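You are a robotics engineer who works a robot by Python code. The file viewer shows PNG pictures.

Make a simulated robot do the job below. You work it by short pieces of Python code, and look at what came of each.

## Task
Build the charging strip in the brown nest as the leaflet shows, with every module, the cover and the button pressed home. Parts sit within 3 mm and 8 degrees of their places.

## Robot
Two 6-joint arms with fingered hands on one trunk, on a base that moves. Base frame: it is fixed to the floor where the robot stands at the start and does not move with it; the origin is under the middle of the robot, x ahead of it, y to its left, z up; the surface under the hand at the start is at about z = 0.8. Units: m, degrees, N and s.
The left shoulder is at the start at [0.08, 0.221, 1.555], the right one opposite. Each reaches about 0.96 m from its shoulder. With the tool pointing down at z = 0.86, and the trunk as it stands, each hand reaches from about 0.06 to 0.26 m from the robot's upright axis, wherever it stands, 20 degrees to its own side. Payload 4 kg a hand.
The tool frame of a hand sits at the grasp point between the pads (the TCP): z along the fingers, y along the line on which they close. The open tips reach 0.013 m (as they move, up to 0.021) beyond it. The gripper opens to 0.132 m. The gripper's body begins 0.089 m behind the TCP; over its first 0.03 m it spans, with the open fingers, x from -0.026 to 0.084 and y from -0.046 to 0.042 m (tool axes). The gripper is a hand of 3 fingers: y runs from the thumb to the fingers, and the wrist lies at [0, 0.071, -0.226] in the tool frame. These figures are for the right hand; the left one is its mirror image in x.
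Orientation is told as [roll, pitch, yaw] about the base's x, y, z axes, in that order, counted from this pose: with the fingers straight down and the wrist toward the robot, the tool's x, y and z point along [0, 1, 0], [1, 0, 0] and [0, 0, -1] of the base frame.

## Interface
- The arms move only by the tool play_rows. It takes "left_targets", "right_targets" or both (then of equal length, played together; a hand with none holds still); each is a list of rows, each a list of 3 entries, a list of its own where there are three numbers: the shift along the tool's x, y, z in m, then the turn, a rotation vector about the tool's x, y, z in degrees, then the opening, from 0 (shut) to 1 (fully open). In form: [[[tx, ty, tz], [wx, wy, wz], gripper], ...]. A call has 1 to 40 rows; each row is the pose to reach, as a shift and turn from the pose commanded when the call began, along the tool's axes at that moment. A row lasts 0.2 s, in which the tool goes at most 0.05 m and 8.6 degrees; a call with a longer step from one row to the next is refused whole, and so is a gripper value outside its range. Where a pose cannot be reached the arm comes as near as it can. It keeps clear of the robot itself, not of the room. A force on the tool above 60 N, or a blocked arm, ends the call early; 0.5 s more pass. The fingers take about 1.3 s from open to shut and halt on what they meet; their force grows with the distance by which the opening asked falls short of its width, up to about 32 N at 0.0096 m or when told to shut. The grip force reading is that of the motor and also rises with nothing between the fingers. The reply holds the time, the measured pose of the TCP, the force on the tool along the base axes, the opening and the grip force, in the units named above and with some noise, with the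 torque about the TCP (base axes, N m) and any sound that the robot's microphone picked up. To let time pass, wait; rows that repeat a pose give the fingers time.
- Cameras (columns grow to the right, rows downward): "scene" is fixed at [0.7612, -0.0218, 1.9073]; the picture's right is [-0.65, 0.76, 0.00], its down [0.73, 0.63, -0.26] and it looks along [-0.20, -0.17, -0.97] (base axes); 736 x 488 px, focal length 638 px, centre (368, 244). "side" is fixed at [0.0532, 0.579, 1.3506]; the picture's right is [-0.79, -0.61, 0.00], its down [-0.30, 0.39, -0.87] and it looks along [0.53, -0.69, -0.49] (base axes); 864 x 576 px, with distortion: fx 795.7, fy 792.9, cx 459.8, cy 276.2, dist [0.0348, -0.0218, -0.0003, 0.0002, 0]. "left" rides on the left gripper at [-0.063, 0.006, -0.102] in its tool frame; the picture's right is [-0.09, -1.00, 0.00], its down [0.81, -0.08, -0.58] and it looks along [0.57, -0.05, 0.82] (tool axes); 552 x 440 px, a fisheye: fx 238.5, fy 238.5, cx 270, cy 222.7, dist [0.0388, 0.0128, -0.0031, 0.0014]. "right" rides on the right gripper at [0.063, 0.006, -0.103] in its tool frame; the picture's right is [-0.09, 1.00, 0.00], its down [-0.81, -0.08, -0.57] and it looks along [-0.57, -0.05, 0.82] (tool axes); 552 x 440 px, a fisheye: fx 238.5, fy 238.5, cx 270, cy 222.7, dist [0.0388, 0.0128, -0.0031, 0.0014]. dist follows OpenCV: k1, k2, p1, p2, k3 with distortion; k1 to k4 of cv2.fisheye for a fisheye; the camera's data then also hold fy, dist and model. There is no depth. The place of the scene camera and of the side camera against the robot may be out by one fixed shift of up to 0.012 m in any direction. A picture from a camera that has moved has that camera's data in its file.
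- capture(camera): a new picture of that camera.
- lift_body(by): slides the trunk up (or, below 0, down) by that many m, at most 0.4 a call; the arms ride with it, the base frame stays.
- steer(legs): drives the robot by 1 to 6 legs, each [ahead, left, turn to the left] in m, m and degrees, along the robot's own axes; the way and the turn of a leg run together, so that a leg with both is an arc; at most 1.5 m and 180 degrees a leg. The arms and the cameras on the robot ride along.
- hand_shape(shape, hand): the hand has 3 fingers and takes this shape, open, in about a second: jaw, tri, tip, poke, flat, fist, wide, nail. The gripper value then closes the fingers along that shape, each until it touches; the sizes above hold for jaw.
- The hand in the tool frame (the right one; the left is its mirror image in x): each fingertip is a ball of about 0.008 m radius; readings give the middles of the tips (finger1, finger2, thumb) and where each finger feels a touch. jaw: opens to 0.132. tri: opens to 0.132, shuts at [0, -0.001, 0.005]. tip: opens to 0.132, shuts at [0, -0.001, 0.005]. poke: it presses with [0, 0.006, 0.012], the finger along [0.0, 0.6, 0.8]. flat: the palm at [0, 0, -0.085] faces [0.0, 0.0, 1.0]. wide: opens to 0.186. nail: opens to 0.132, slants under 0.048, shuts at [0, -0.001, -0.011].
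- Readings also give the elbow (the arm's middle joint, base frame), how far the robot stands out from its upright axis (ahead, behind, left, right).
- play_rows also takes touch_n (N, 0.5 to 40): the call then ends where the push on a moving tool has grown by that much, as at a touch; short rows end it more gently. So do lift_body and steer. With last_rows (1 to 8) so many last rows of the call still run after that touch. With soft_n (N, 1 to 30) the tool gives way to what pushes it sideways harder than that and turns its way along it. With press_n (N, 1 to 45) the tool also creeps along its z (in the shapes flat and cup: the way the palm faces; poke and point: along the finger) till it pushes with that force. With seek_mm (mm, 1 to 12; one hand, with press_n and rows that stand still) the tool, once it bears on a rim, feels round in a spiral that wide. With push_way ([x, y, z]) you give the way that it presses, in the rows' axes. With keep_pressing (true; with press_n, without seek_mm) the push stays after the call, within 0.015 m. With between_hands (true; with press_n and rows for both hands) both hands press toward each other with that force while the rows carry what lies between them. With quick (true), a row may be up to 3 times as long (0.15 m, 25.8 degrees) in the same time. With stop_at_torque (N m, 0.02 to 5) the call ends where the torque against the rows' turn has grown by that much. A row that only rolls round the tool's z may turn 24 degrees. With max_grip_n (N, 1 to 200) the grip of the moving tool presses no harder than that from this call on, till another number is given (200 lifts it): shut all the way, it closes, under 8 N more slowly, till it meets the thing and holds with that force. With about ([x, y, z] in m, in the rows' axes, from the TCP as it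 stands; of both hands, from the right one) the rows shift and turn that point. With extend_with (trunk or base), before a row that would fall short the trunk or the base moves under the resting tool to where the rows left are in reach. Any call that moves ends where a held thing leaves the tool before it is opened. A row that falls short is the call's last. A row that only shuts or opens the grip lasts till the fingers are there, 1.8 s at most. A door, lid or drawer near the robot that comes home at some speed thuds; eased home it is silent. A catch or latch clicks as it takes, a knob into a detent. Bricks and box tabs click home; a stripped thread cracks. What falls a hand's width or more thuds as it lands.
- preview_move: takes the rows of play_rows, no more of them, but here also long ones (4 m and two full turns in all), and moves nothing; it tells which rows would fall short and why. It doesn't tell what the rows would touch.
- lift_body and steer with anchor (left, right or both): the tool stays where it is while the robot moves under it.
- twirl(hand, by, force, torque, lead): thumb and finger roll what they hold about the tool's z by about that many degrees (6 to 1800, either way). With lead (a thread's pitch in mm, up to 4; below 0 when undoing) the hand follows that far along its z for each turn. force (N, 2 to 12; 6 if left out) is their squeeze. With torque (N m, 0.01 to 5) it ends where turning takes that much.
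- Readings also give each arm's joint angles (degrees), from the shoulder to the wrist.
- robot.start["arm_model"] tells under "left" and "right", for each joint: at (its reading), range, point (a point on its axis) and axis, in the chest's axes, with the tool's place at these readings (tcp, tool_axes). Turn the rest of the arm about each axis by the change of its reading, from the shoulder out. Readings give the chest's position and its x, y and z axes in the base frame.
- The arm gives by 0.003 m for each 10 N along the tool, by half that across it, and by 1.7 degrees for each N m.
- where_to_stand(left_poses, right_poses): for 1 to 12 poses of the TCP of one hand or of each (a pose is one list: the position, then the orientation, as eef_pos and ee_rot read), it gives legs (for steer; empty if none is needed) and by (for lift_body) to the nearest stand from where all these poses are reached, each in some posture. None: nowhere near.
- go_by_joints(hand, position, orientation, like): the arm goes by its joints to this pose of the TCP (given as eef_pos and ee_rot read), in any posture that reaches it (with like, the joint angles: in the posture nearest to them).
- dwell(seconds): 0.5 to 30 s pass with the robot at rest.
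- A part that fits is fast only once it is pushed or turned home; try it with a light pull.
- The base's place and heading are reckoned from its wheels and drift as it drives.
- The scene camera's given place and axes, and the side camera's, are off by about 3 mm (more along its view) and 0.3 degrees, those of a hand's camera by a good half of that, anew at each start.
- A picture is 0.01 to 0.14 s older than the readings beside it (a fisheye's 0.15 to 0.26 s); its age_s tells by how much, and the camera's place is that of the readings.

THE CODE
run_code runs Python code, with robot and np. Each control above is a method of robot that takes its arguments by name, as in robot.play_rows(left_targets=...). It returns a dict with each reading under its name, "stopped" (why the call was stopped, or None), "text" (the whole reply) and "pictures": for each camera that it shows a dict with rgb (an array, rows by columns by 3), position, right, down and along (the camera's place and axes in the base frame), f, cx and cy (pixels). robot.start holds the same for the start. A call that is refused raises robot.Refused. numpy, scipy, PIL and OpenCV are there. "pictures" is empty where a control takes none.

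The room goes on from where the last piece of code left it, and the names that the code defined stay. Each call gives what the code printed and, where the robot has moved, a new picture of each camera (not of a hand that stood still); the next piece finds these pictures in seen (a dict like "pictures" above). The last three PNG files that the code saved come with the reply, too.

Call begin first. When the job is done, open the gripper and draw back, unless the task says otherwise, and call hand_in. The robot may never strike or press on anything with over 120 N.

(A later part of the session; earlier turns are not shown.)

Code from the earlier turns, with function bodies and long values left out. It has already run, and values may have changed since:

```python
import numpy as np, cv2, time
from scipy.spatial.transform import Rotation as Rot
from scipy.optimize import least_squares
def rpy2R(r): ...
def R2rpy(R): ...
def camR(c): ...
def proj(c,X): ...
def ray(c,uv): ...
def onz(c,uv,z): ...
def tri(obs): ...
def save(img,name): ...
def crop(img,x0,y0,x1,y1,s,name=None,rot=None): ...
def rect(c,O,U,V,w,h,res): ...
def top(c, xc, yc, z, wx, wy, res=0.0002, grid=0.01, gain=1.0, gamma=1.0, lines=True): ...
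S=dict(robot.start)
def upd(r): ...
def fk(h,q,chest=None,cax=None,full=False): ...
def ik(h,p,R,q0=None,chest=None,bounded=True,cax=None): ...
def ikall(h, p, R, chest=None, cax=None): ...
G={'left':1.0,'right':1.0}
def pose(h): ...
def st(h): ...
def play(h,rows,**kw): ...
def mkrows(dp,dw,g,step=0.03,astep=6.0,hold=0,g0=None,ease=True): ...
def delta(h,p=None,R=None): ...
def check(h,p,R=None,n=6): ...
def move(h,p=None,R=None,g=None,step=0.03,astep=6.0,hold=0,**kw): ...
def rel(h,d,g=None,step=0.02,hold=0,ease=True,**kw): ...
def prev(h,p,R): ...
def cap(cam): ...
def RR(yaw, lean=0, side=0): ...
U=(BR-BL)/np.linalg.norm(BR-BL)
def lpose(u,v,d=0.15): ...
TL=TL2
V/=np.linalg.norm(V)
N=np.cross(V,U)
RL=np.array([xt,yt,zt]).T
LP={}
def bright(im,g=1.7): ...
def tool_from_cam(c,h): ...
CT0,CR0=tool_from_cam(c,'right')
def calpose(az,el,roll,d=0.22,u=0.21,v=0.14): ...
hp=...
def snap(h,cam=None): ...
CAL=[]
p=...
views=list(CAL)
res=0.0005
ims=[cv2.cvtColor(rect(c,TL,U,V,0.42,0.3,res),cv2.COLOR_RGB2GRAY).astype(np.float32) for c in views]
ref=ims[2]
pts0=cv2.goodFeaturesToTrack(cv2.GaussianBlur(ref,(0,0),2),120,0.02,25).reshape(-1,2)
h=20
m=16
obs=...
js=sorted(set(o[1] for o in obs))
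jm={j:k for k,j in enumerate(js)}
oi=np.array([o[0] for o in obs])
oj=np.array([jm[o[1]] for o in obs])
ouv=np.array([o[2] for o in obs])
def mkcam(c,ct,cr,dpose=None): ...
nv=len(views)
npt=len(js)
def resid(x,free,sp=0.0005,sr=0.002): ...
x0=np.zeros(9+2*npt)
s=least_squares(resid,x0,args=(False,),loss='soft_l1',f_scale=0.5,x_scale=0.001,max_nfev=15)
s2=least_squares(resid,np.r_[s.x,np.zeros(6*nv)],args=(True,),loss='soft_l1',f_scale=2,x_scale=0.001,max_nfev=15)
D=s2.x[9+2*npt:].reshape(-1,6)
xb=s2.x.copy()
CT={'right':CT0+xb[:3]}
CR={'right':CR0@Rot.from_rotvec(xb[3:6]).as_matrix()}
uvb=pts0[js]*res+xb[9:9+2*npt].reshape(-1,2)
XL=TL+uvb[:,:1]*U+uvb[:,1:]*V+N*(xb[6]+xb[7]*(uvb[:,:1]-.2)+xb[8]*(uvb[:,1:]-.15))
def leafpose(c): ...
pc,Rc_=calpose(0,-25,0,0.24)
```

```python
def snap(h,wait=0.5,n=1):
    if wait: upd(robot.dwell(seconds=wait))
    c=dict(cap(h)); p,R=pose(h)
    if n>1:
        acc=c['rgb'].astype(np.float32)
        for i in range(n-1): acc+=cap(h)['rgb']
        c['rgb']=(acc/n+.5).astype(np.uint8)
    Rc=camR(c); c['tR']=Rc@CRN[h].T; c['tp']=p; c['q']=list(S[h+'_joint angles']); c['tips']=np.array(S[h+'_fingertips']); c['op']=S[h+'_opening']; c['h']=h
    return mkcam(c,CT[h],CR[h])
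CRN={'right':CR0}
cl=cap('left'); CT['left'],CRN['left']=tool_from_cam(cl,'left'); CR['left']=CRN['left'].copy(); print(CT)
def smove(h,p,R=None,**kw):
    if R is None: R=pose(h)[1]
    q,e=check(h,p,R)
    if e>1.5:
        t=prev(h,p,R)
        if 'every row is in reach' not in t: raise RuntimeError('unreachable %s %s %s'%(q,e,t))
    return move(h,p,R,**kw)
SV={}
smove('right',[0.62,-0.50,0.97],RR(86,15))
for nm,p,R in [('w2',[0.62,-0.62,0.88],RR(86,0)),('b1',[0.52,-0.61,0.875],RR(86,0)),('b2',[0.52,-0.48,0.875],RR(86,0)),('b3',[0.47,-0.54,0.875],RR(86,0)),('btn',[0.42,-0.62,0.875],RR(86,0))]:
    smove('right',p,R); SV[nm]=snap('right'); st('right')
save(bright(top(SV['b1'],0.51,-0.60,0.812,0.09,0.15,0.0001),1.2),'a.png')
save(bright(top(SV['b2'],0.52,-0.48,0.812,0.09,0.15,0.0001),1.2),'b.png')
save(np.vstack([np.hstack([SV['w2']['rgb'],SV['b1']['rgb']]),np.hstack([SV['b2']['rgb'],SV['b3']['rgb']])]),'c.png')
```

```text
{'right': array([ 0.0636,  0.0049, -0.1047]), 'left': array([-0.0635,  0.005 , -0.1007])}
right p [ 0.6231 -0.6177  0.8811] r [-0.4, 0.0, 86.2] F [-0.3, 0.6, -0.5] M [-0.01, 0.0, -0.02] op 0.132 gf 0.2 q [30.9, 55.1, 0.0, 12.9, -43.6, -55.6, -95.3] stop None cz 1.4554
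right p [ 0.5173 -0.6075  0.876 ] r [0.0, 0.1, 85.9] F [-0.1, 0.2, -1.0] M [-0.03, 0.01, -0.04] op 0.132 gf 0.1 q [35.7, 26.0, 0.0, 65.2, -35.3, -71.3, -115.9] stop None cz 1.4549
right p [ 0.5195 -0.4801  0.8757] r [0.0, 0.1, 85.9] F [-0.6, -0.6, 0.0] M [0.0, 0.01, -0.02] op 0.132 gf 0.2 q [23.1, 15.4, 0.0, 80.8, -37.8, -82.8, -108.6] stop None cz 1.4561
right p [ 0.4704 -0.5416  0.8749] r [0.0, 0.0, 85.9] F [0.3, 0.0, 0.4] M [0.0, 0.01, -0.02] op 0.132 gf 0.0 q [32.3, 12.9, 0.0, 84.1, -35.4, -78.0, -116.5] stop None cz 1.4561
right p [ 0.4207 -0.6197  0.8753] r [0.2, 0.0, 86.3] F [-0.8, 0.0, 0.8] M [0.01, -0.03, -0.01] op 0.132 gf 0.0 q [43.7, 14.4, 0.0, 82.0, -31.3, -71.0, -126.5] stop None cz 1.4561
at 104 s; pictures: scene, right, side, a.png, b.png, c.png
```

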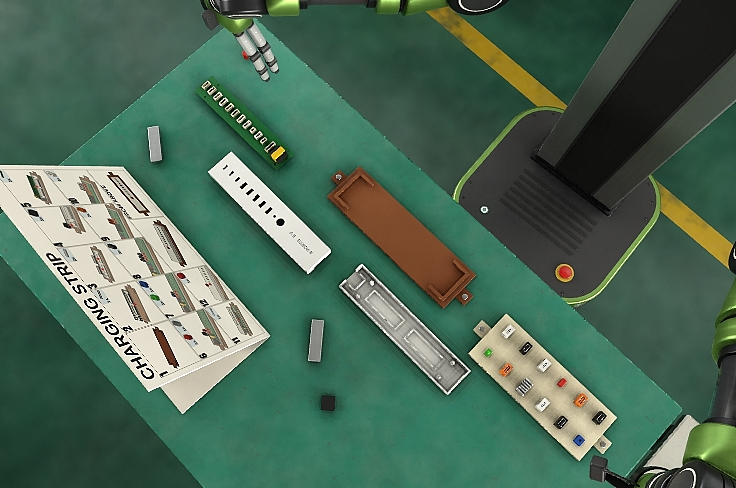

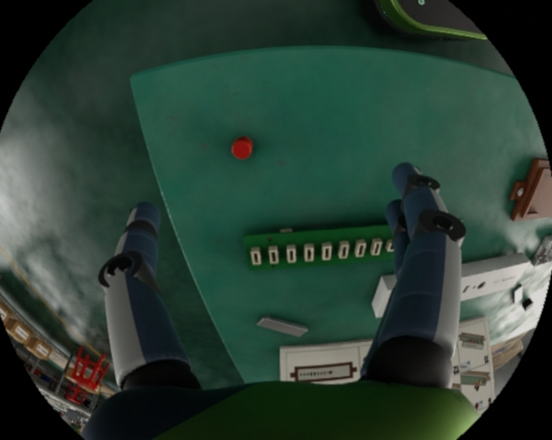

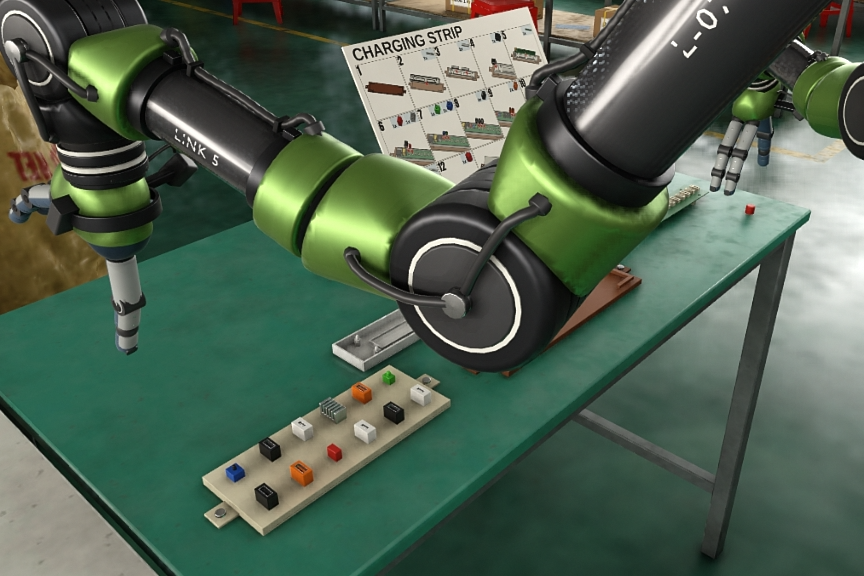

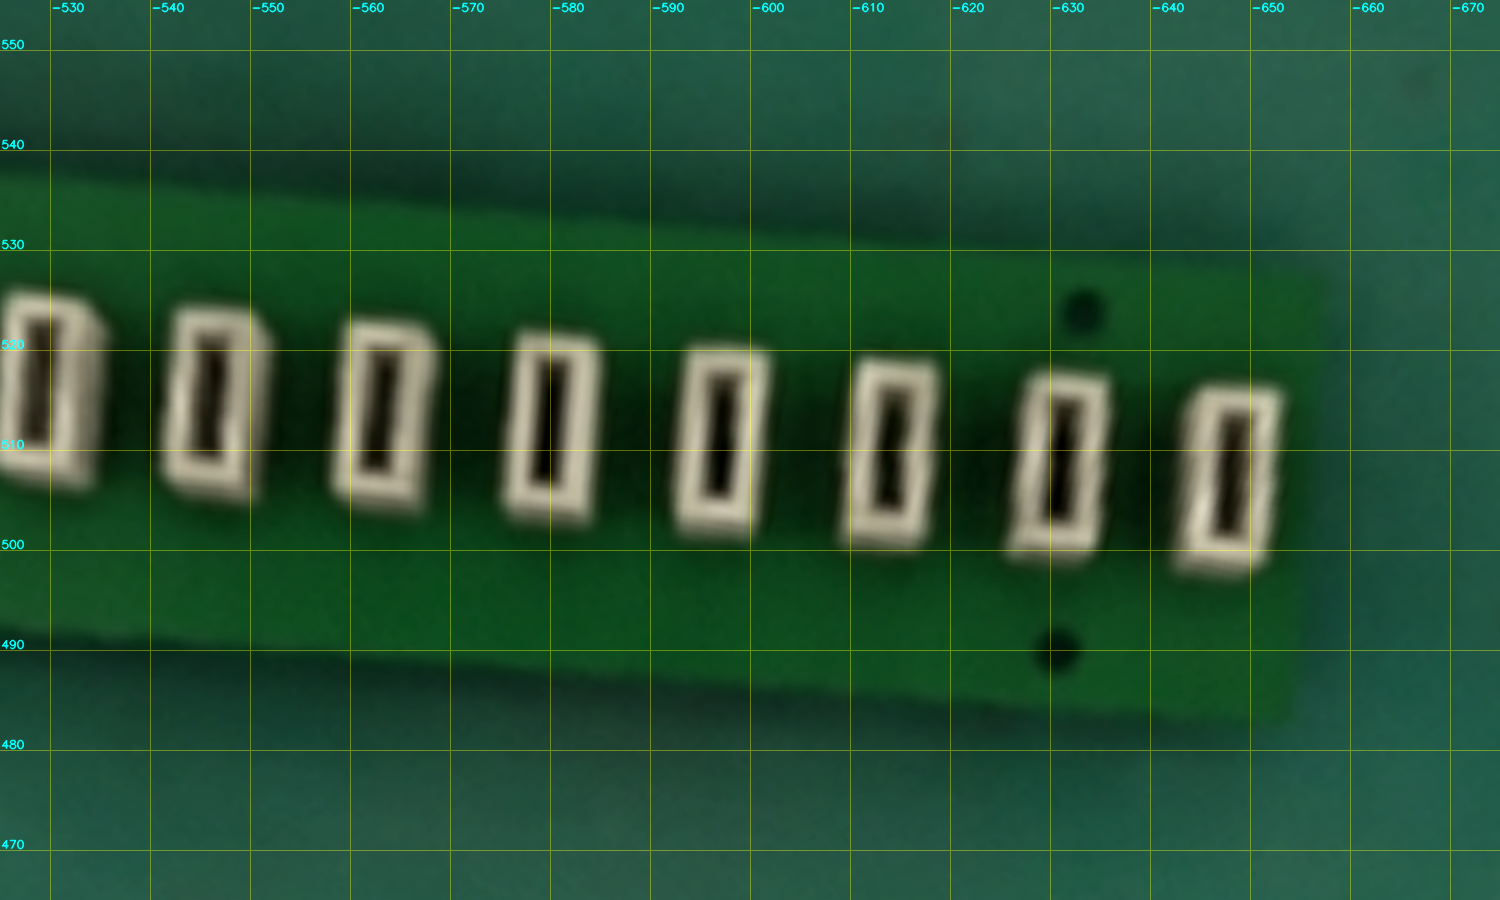

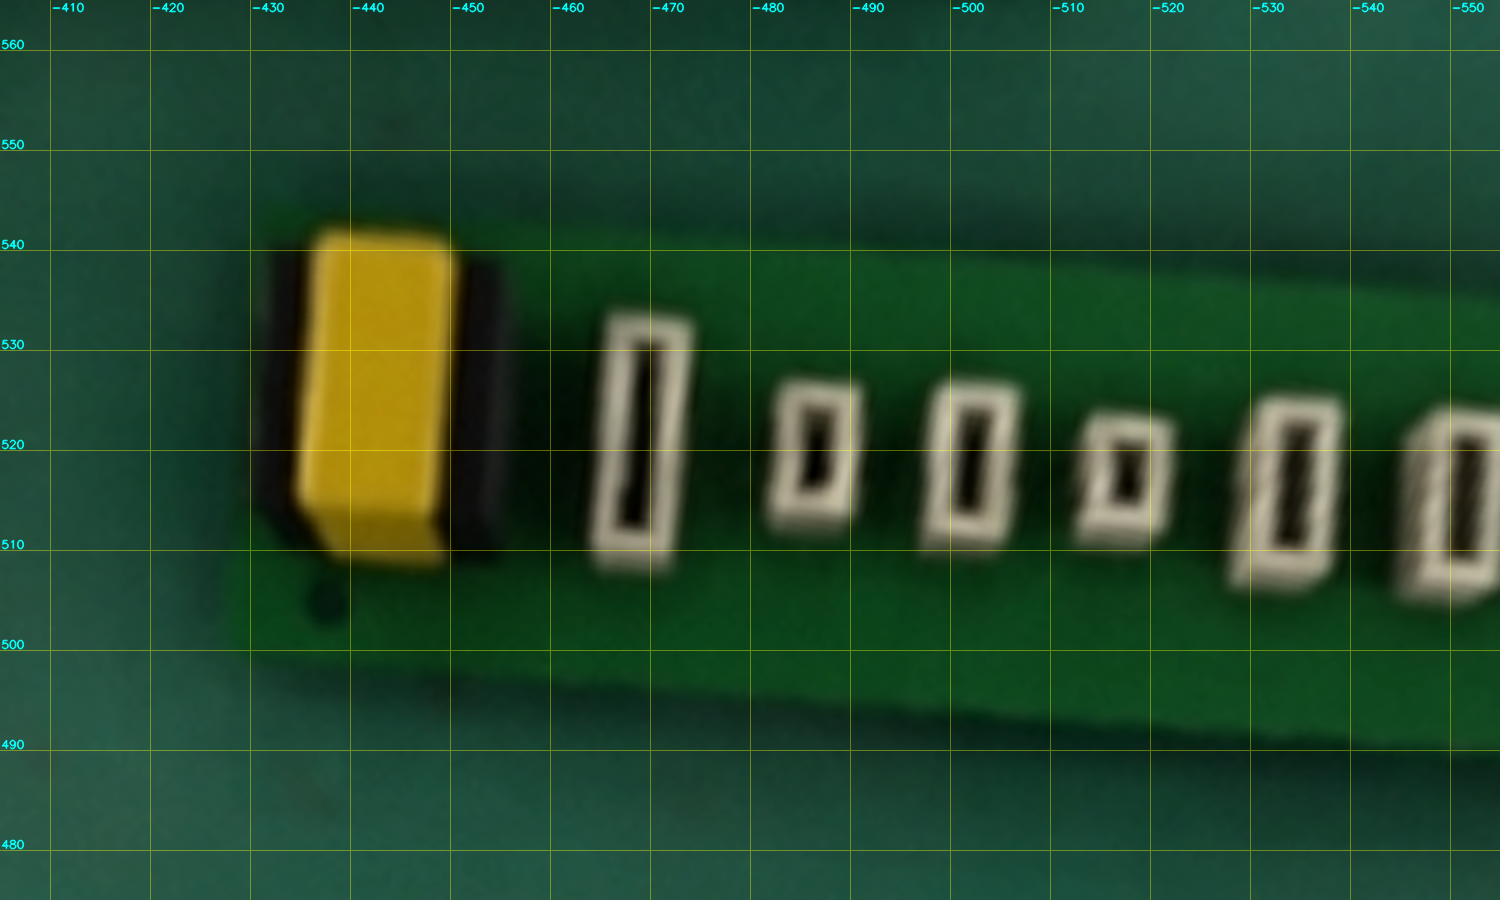

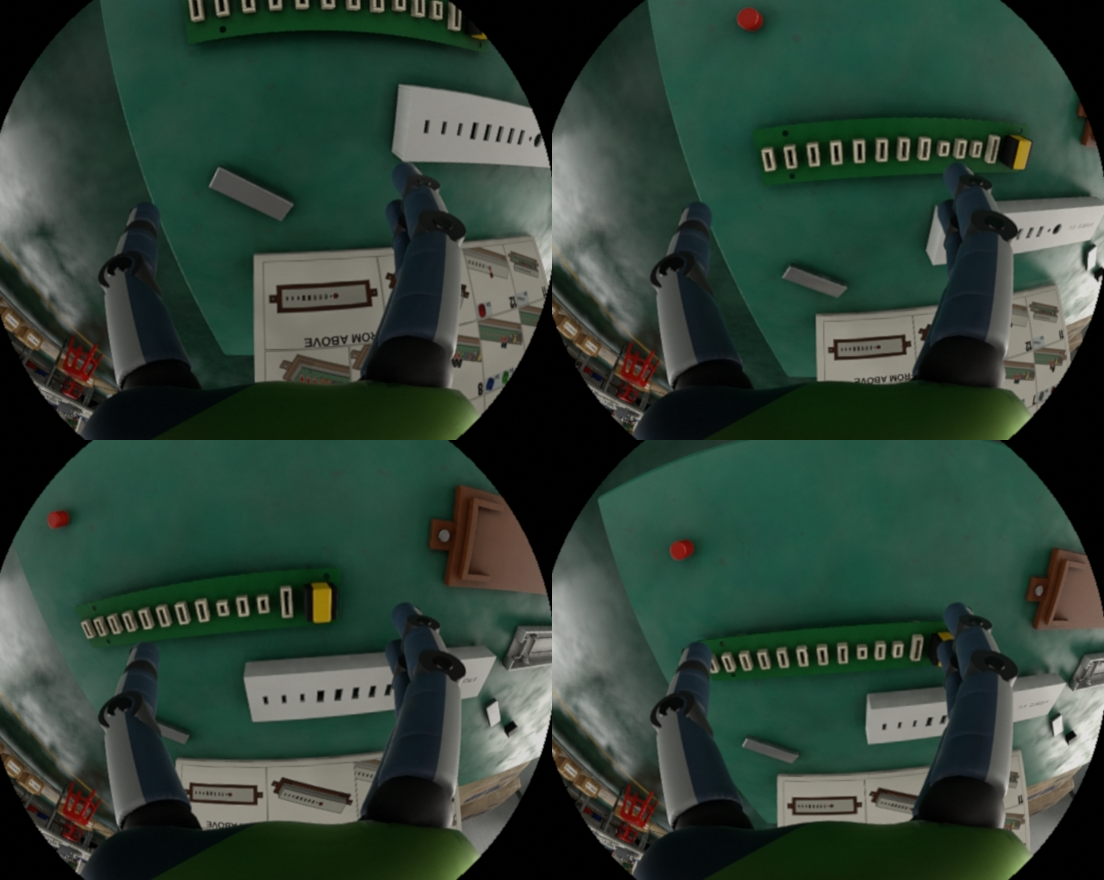

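```python
def gray(im): return cv2.cvtColor(im,cv2.COLOR_RGB2GRAY).astype(np.float32)
def patch(c,X,w=0.008,res=0.0002):
    return rect(c,np.array(X)+[w/2,w/2,0],[0,-1,0],[-1,0,0],w+res,w+res,res).astype(np.float32)
def ncc(a,b):
    a=a-a.mean((0,1)); b=b-b.mean((0,1)); return float((a*b).sum()/np.sqrt((a*a).sum()*(b*b).sum()+1e-9))
def height(c0,X0,others,w=0.008,zr=(0.795,0.85)):
    uv=proj(c0,np.array(X0)); out=[]
    for c in others:
        best=[]
        for z in np.arange(zr[0],zr[1],0.00025):
            X=onz(c0,uv,z); T=patch(c0,X,w); I=patch(c,X,w+0.003)
            r=cv2.matchTemplate(gray(I.astype(np.uint8)),gray(T.astype(np.uint8)),cv2.TM_CCOEFF_NORMED)
            _,mx,_,(a,b)=cv2.minMaxLoc(r); k=r.shape[0]//2
            best.append((mx-0.002*((a-k)**2+(b-k)**2),z,a-k,b-k))
        s,z,a,b=max(best); out.append((onz(c0,uv,z).round(4).tolist(),round(s,2),a,b))
    return out
print('hole',height(SV['b1'],[0.490,-0.6307,0.812],[SV['w2'],SV['b2'],SV['btn']],0.007))
print('hole2',height(SV['b1'],[0.5237,-0.6335,0.812],[SV['w2'],SV['b2'],SV['btn']],0.007))
print('sock',height(SV['b1'],[0.5115,-0.597,0.812],[SV['w2'],SV['b2'],SV['btn'],SV['b3']],0.012))
print('trafo',height(SV['b2'],[0.541,-0.450,0.812],[SV['b1'],SV['b3']],0.008))
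smove('right',[0.45,-0.55,0.90],RR(86,20))
smove('right',[0.47,-0.55,0.872],RR(86,50)); SV['bo']=snap('right',n=3); st('right')
crop(SV['bo']['rgb'],60,0,500,220,3.3,'a.png',2)
```

```text
hole [([0.4936, -0.634, 0.795], 0.14, -2, -8), ([0.4895, -0.6303, 0.8142], 0.97, 0, 0), ([0.4891, -0.6299, 0.8162], 0.71, 7, -1)]
hole2 [([0.5237, -0.6335, 0.812], 0.97, 2, 0), ([0.5229, -0.6331, 0.814], 0.97, 0, -1), ([0.5282, -0.6358, 0.801], 0.62, -8, 1)]
sock [([0.5139, -0.597, 0.805], 0.47, 0, 0), ([0.5172, -0.5969, 0.795], 0.92, 0, -1), ([0.5088, -0.597, 0.82], 0.85, 7, 0), ([0.5087, -0.597, 0.8202], 0.88, 4, 4)]
trafo [([0.5331, -0.4519, 0.8277], 0.98, 0, -1), ([0.5345, -0.4516, 0.825], 0.81, 4, -5)]
right p [ 0.4699 -0.5493  0.8702] r [-50.1, -3.3, 87.2] F [0.5, -0.2, -0.7] M [-0.02, -0.01, -0.01] op 0.132 gf 0.1 q [49.9, -6.1, 0.0, 92.8, 1.6, -28.4, -117.4] stop None cz 1.455
at 109 s; pictures: scene, right, side, a.png
```

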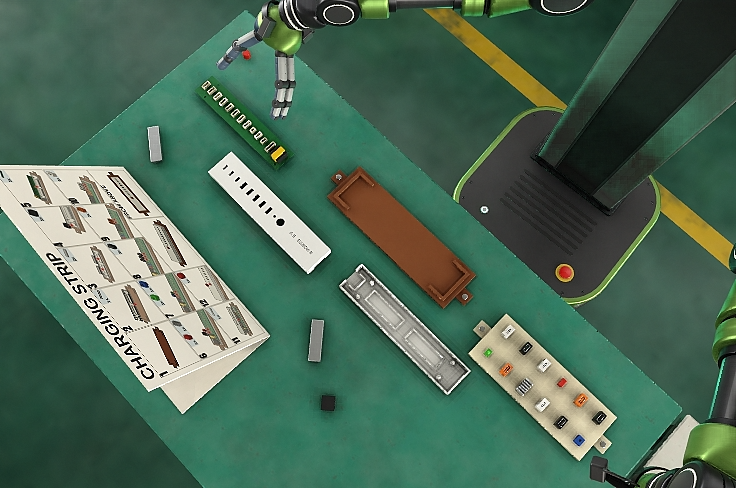

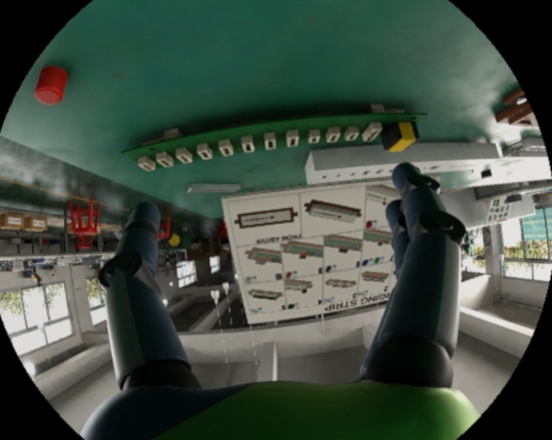

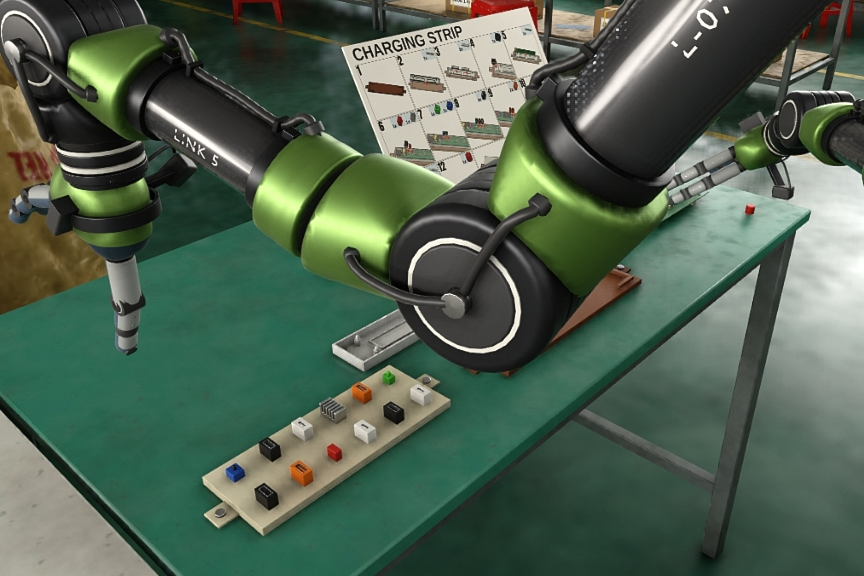

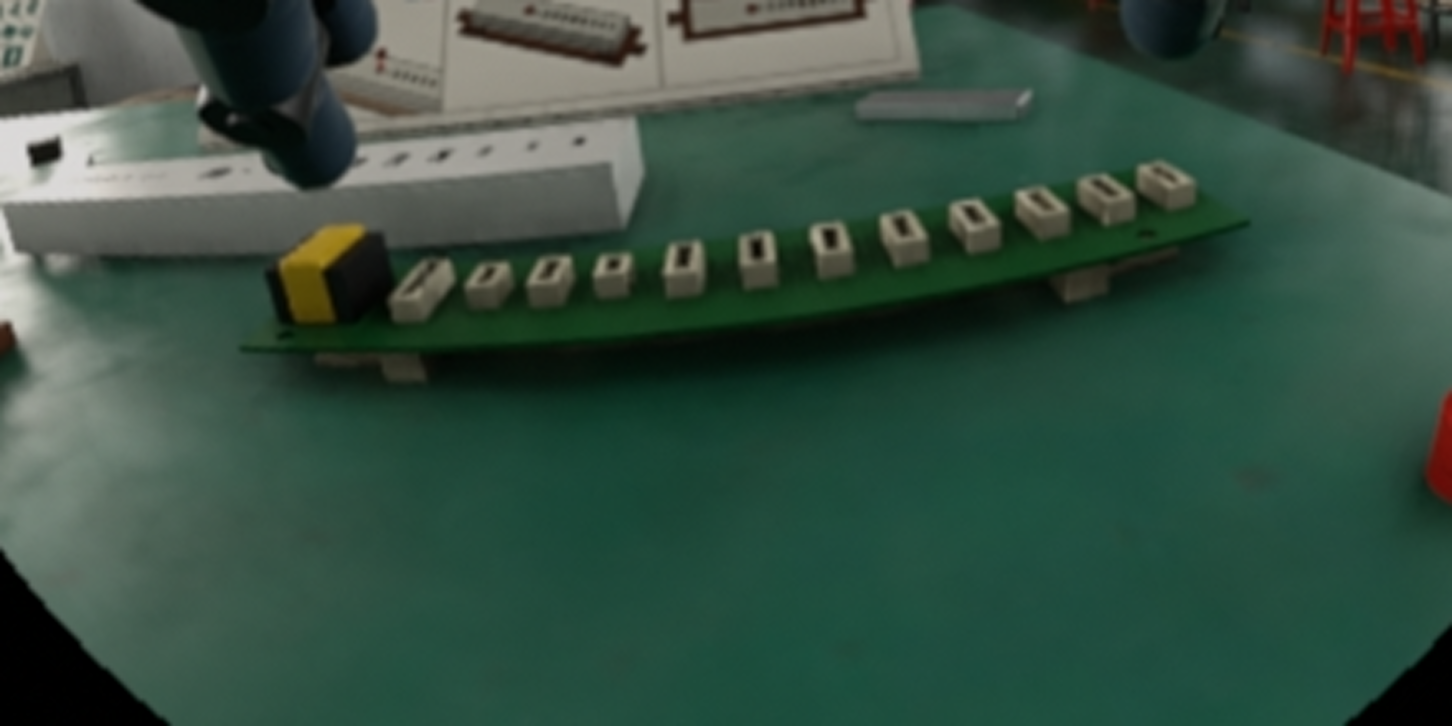

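```python
smove('right',[0.50,-0.50,0.91],RR(86,15))
for nm,p,R in [('c1',[0.62,-0.46,0.89],RR(88,0)),('c2',[0.63,-0.32,0.89],RR(88,0)),('n1',[0.52,-0.29,0.875],RR(86,0)),('n2',[0.53,-0.08,0.875],RR(86,0)),('s2',[0.64,-0.01,0.87],RR(86,0)),('s1',[0.63,-0.15,0.87],RR(86,0))]:
    smove('right',p,R); SV[nm]=snap('right',n=3); st('right')
save(bright(top(SV['s1'],0.607,-0.14,0.806,0.08,0.15,0.0001),1.2),'a.png')
save(bright(top(SV['s2'],0.615,0.0,0.806,0.08,0.15,0.0001),1.2),'b.png')
save(np.vstack([np.hstack([SV['c1']['rgb'],SV['c2']['rgb']]),np.hstack([SV['n1']['rgb'],SV['n2']['rgb']])]),'c.png')
```

```text
right p [ 0.6206 -0.4595  0.8896] r [0.2, 0.1, 87.9] F [-0.3, -0.3, 0.4] M [0.03, 0.0, -0.02] op 0.132 gf 0.0 q [17.2, 30.6, 0.0, 59.9, -39.1, -80.8, -102.0] stop None cz 1.4557
right p [ 0.6297 -0.3198  0.89  ] r [0.2, -0.3, 88.3] F [0.2, -0.6, 0.1] M [0.0, 0.01, 0.0] op 0.132 gf 0.1 q [3.1, 27.4, 0.0, 65.4, -39.7, -91.3, -92.8] stop None cz 1.4557
right p [ 0.5192 -0.2906  0.8754] r [-0.3, 0.1, 85.9] F [0.8, -0.7, -0.7] M [0.01, 0.01, -0.01] op 0.132 gf 0.1 q [-0.2, 9.1, 0.0, 89.2, -40.6, -98.7, -91.8] stop None cz 1.4557
right p [ 0.5306 -0.0776  0.8743] r [0.1, 0.0, 86.2] F [0.6, -0.6, -0.5] M [0.0, -0.01, 0.05] op 0.132 gf 0.0 q [-25.1, 18.6, 0.0, 76.0, -37.3, -111.7, -69.9] stop None cz 1.4541
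right p [ 0.6396 -0.0134  0.8686] r [0.1, 0.1, 85.9] F [0.1, 0.6, 0.5] M [0.0, 0.01, 0.01] op 0.132 gf 0.0 q [-26.4, 56.0, 0.0, 9.1, -33.6, -88.5, -51.3] stop None cz 1.4527
right p [ 0.6284 -0.1504  0.8712] r [0.1, 0.0, 85.9] F [0.5, 0.5, -0.9] M [-0.01, -0.02, -0.02] op 0.132 gf 0.0 q [-14.4, 31.4, 0.0, 55.9, -38.2, -99.5, -73.9] stop None cz 1.4536
at 127 s; pictures: scene, right, side, a.png, b.png, c.png
```

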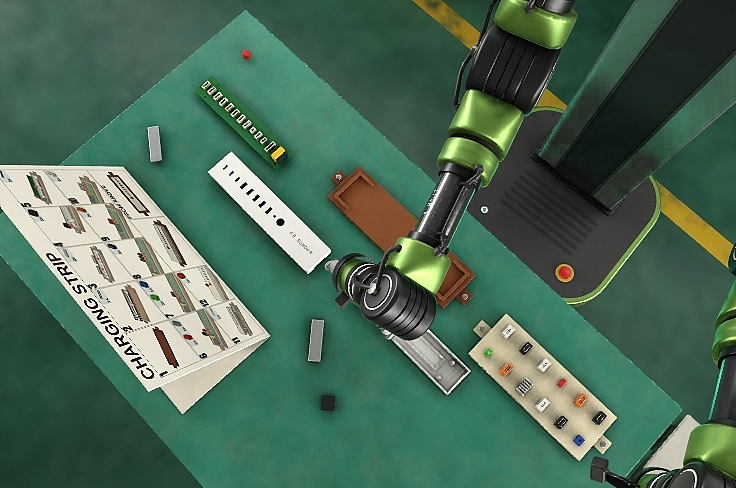

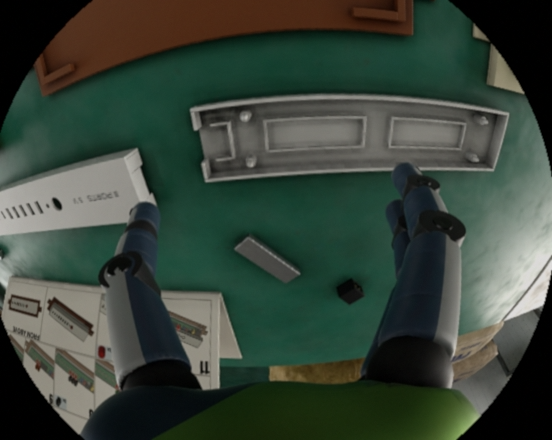

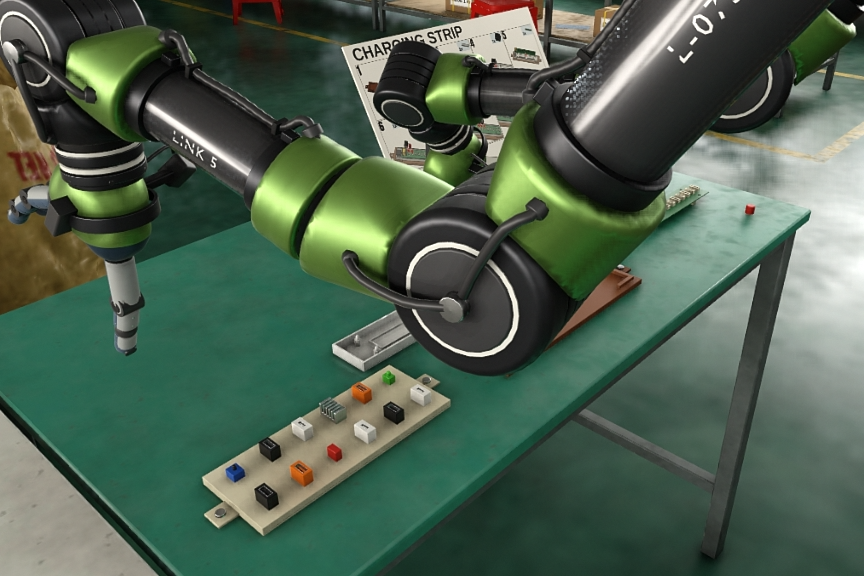

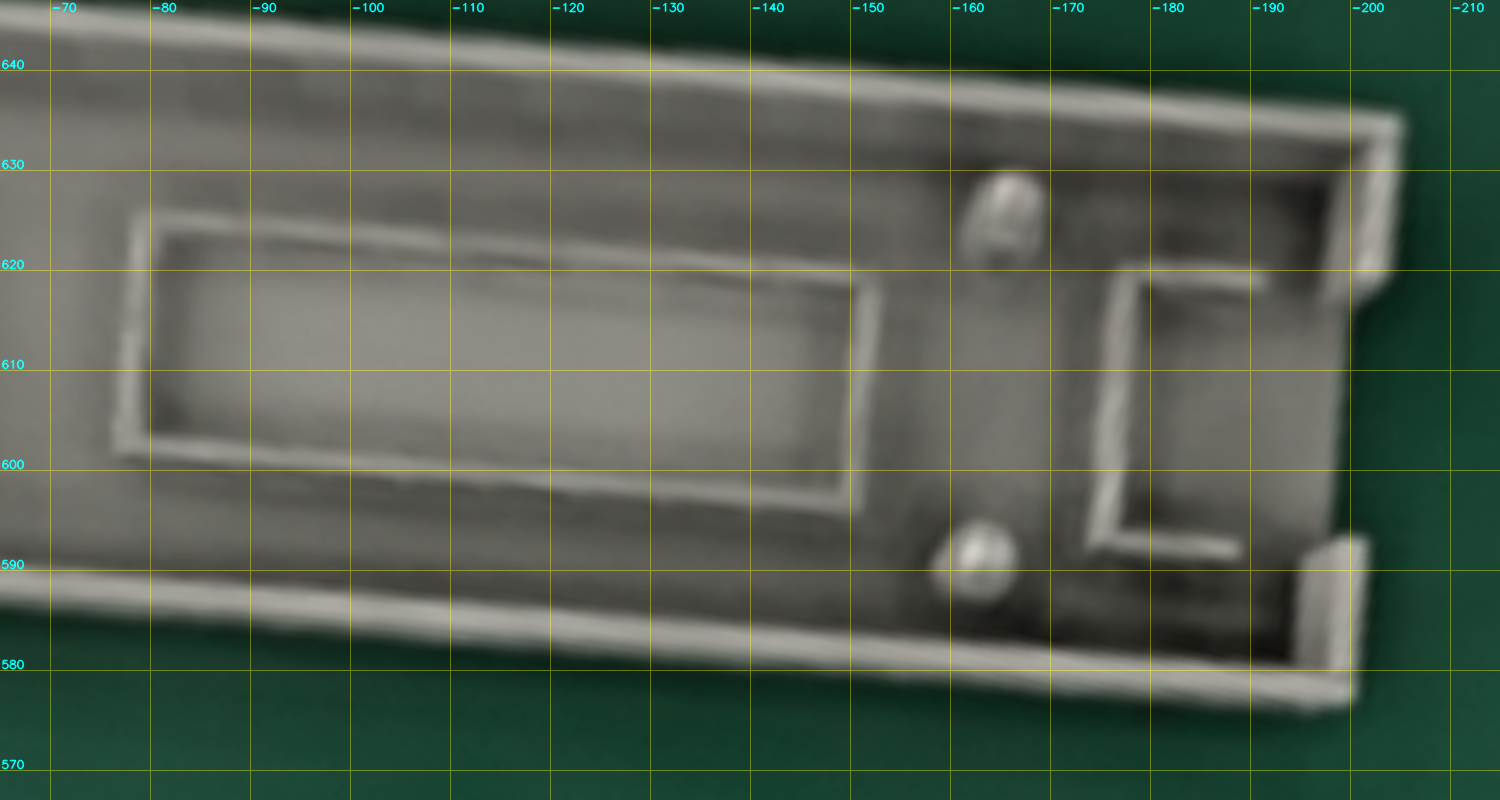

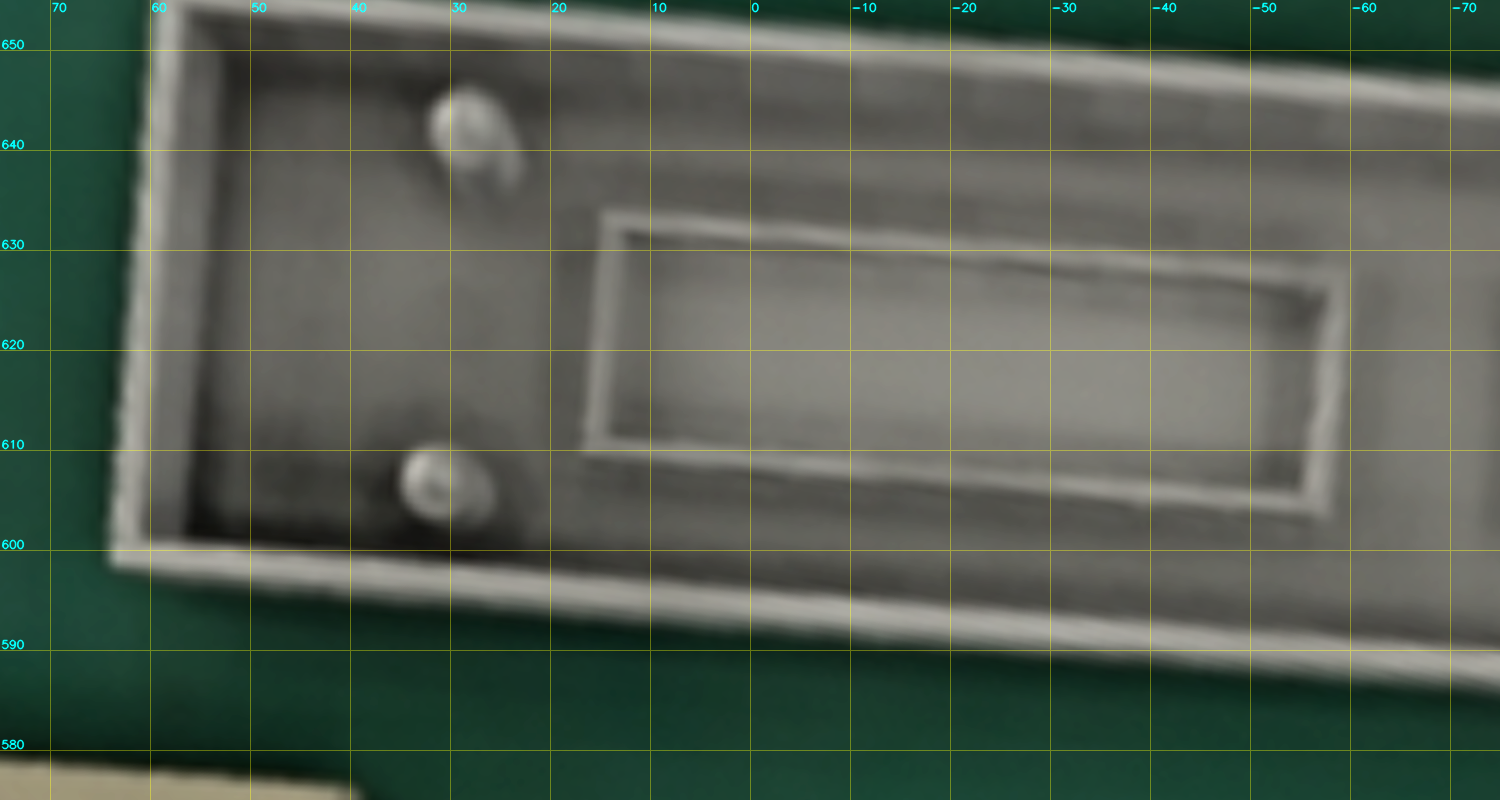

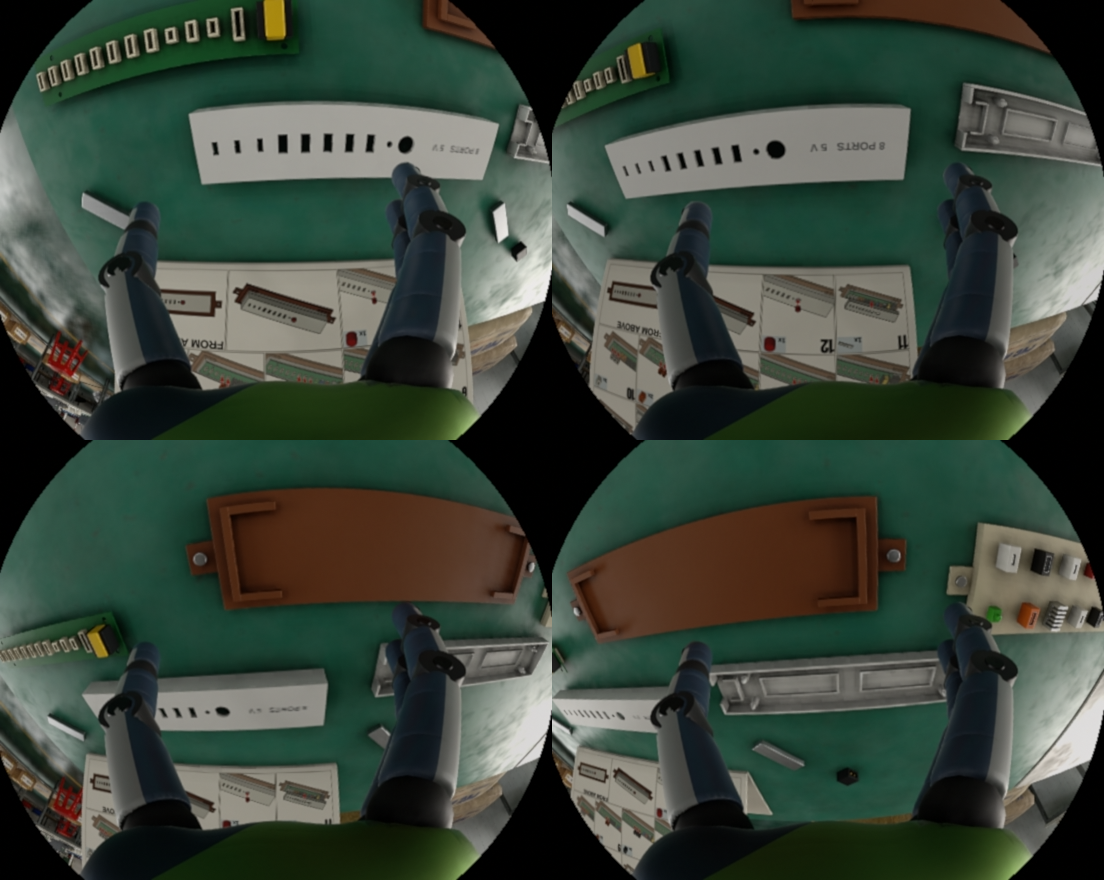

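```python
def grip(h,g,n=1,**kw):
    return play(h,[[[0,0,0],[0,0,0],float(g)]]*n,**kw)
def shape(h,s):
    r=upd(robot.hand_shape(shape=s,hand=h)); G[h]=1.0; return r
smove('right',[0.62,-0.12,0.93],RR(110,0))
FT={}; tiles=[]
for s_ in ['jaw','tip','nail']:
    r=shape('right',s_); row=[]
    for g in [1,0.6,0.45,0.35,0.25,0.15,0.08,0]:
        grip('right',g); upd(robot.dwell(seconds=0.5)); FT[(s_,g)]=(S['right_opening'],np.array(S['right_fingertips']))
        print(s_,g,S['right_opening'],S['right_grasp_force'],S['right_fingertips'])
        if g in (0.45,0.25,0.08): row.append(crop(cap('right')['rgb'],130,130,430,400,1.6))
    tiles.append(np.hstack(row))
save(bright(np.vstack(tiles),1.5),'a.png')
```

```text
jaw 1 0.132 0.1 [[0.0115, 0.0739, 0.0054], [-0.0122, 0.0738, 0.0047], [0.0006, -0.0758, 0.0033]]
jaw 0.6 0.0809 0.0 [[0.0115, 0.0487, 0.0057], [-0.0125, 0.0479, 0.0064], [-0.0002, -0.0493, 0.0045]]
jaw 0.45 0.0594 0.0 [[0.0126, 0.0381, 0.0061], [-0.0118, 0.038, 0.0058], [-0.0004, -0.0389, 0.0032]]
jaw 0.35 0.0455 0.0 [[0.0113, 0.031, 0.005], [-0.0123, 0.0309, 0.005], [0.0002, -0.0322, 0.0035]]
jaw 0.25 0.0329 0.0 [[0.0119, 0.0245, 0.0049], [-0.0125, 0.0241, 0.0049], [-0.0002, -0.027, 0.0045]]
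jaw 0.15 0.02 0.1 [[0.0119, 0.018, 0.0061], [-0.0122, 0.0188, 0.0054], [0.0004, -0.0191, 0.0049]]
jaw 0.08 0.0105 0.0 [[0.0124, 0.0126, 0.0054], [-0.0117, 0.0136, 0.0057], [-0.0005, -0.0144, 0.0045]]
jaw 0 0.0 32.2 [[0.0119, 0.0007, 0.0019], [-0.0122, -0.0002, 0.0021], [0.0009, 0.0028, 0.0001]]
tip 1 0.1314 0.1 [[0.0124, 0.0739, 0.0049], [-0.0114, 0.0735, 0.0048], [0.0, -0.0749, 0.0039]]
tip 0.6 0.0795 0.1 [[0.0122, 0.0474, 0.0061], [-0.0111, 0.0469, 0.0059], [0.0005, -0.0479, 0.0044]]
tip 0.45 0.0588 0.0 [[0.0122, 0.0372, 0.0045], [-0.0118, 0.0378, 0.0054], [-0.0003, -0.0376, 0.004]]
tip 0.35 0.0458 0.0 [[0.0119, 0.031, 0.0047], [-0.0121, 0.031, 0.0047], [0.0001, -0.0316, 0.0034]]
tip 0.25 0.0319 0.0 [[0.0122, 0.0237, 0.0049], [-0.0114, 0.0246, 0.0048], [-0.0004, -0.0254, 0.0038]]
tip 0.15 0.0204 0.0 [[0.0119, 0.0175, 0.0048], [-0.0121, 0.0182, 0.0045], [0.0003, -0.0188, 0.0044]]
tip 0.08 0.0104 0.1 [[0.0118, 0.0143, 0.0055], [-0.0121, 0.014, 0.0056], [0.0001, -0.0138, 0.003]]
tip 0 0.0 31.7 [[0.0119, -0.0017, 0.0023], [-0.012, -0.002, 0.0016], [-0.0006, 0.0014, 0.0006]]
nail 1 0.1312 0.1 [[0.0119, 0.073, 0.005], [-0.0119, 0.0745, 0.0056], [0.0005, -0.0746, 0.0046]]
nail 0.6 0.0803 0.0 [[0.0114, 0.0475, 0.0057], [-0.0125, 0.048, 0.0061], [-0.0001, -0.0491, 0.0032]]
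nail 0.45 0.06 0.1 [[0.0123, 0.0369, -0.0035], [-0.0121, 0.0372, -0.003], [0.0004, -0.0391, -0.0038]]
nail 0.35 0.0459 0.0 [[0.0118, 0.0308, -0.0113], [-0.012, 0.0307, -0.0107], [-0.0003, -0.0319, -0.0127]]
nail 0.25 0.0333 0.1 [[0.0116, 0.0244, -0.0114], [-0.0128, 0.0243, -0.0111], [-0.0003, -0.0248, -0.0117]]
nail 0.15 0.0199 0.0 [[0.0121, 0.0179, -0.011], [-0.0111, 0.0178, -0.0111], [-0.0003, -0.0189, -0.0122]]
nail 0.08 0.0098 0.1 [[0.0126, 0.0134, -0.0108], [-0.0124, 0.0128, -0.0109], [-0.0005, -0.0157, -0.0119]]
nail 0 0.0001 31.8 [[0.0119, 0.0014, -0.0122], [-0.0114, 0.002, -0.0123], [0.0004, -0.0011, -0.0144]]
at 171 s; pictures: scene, right, side, a.png
```

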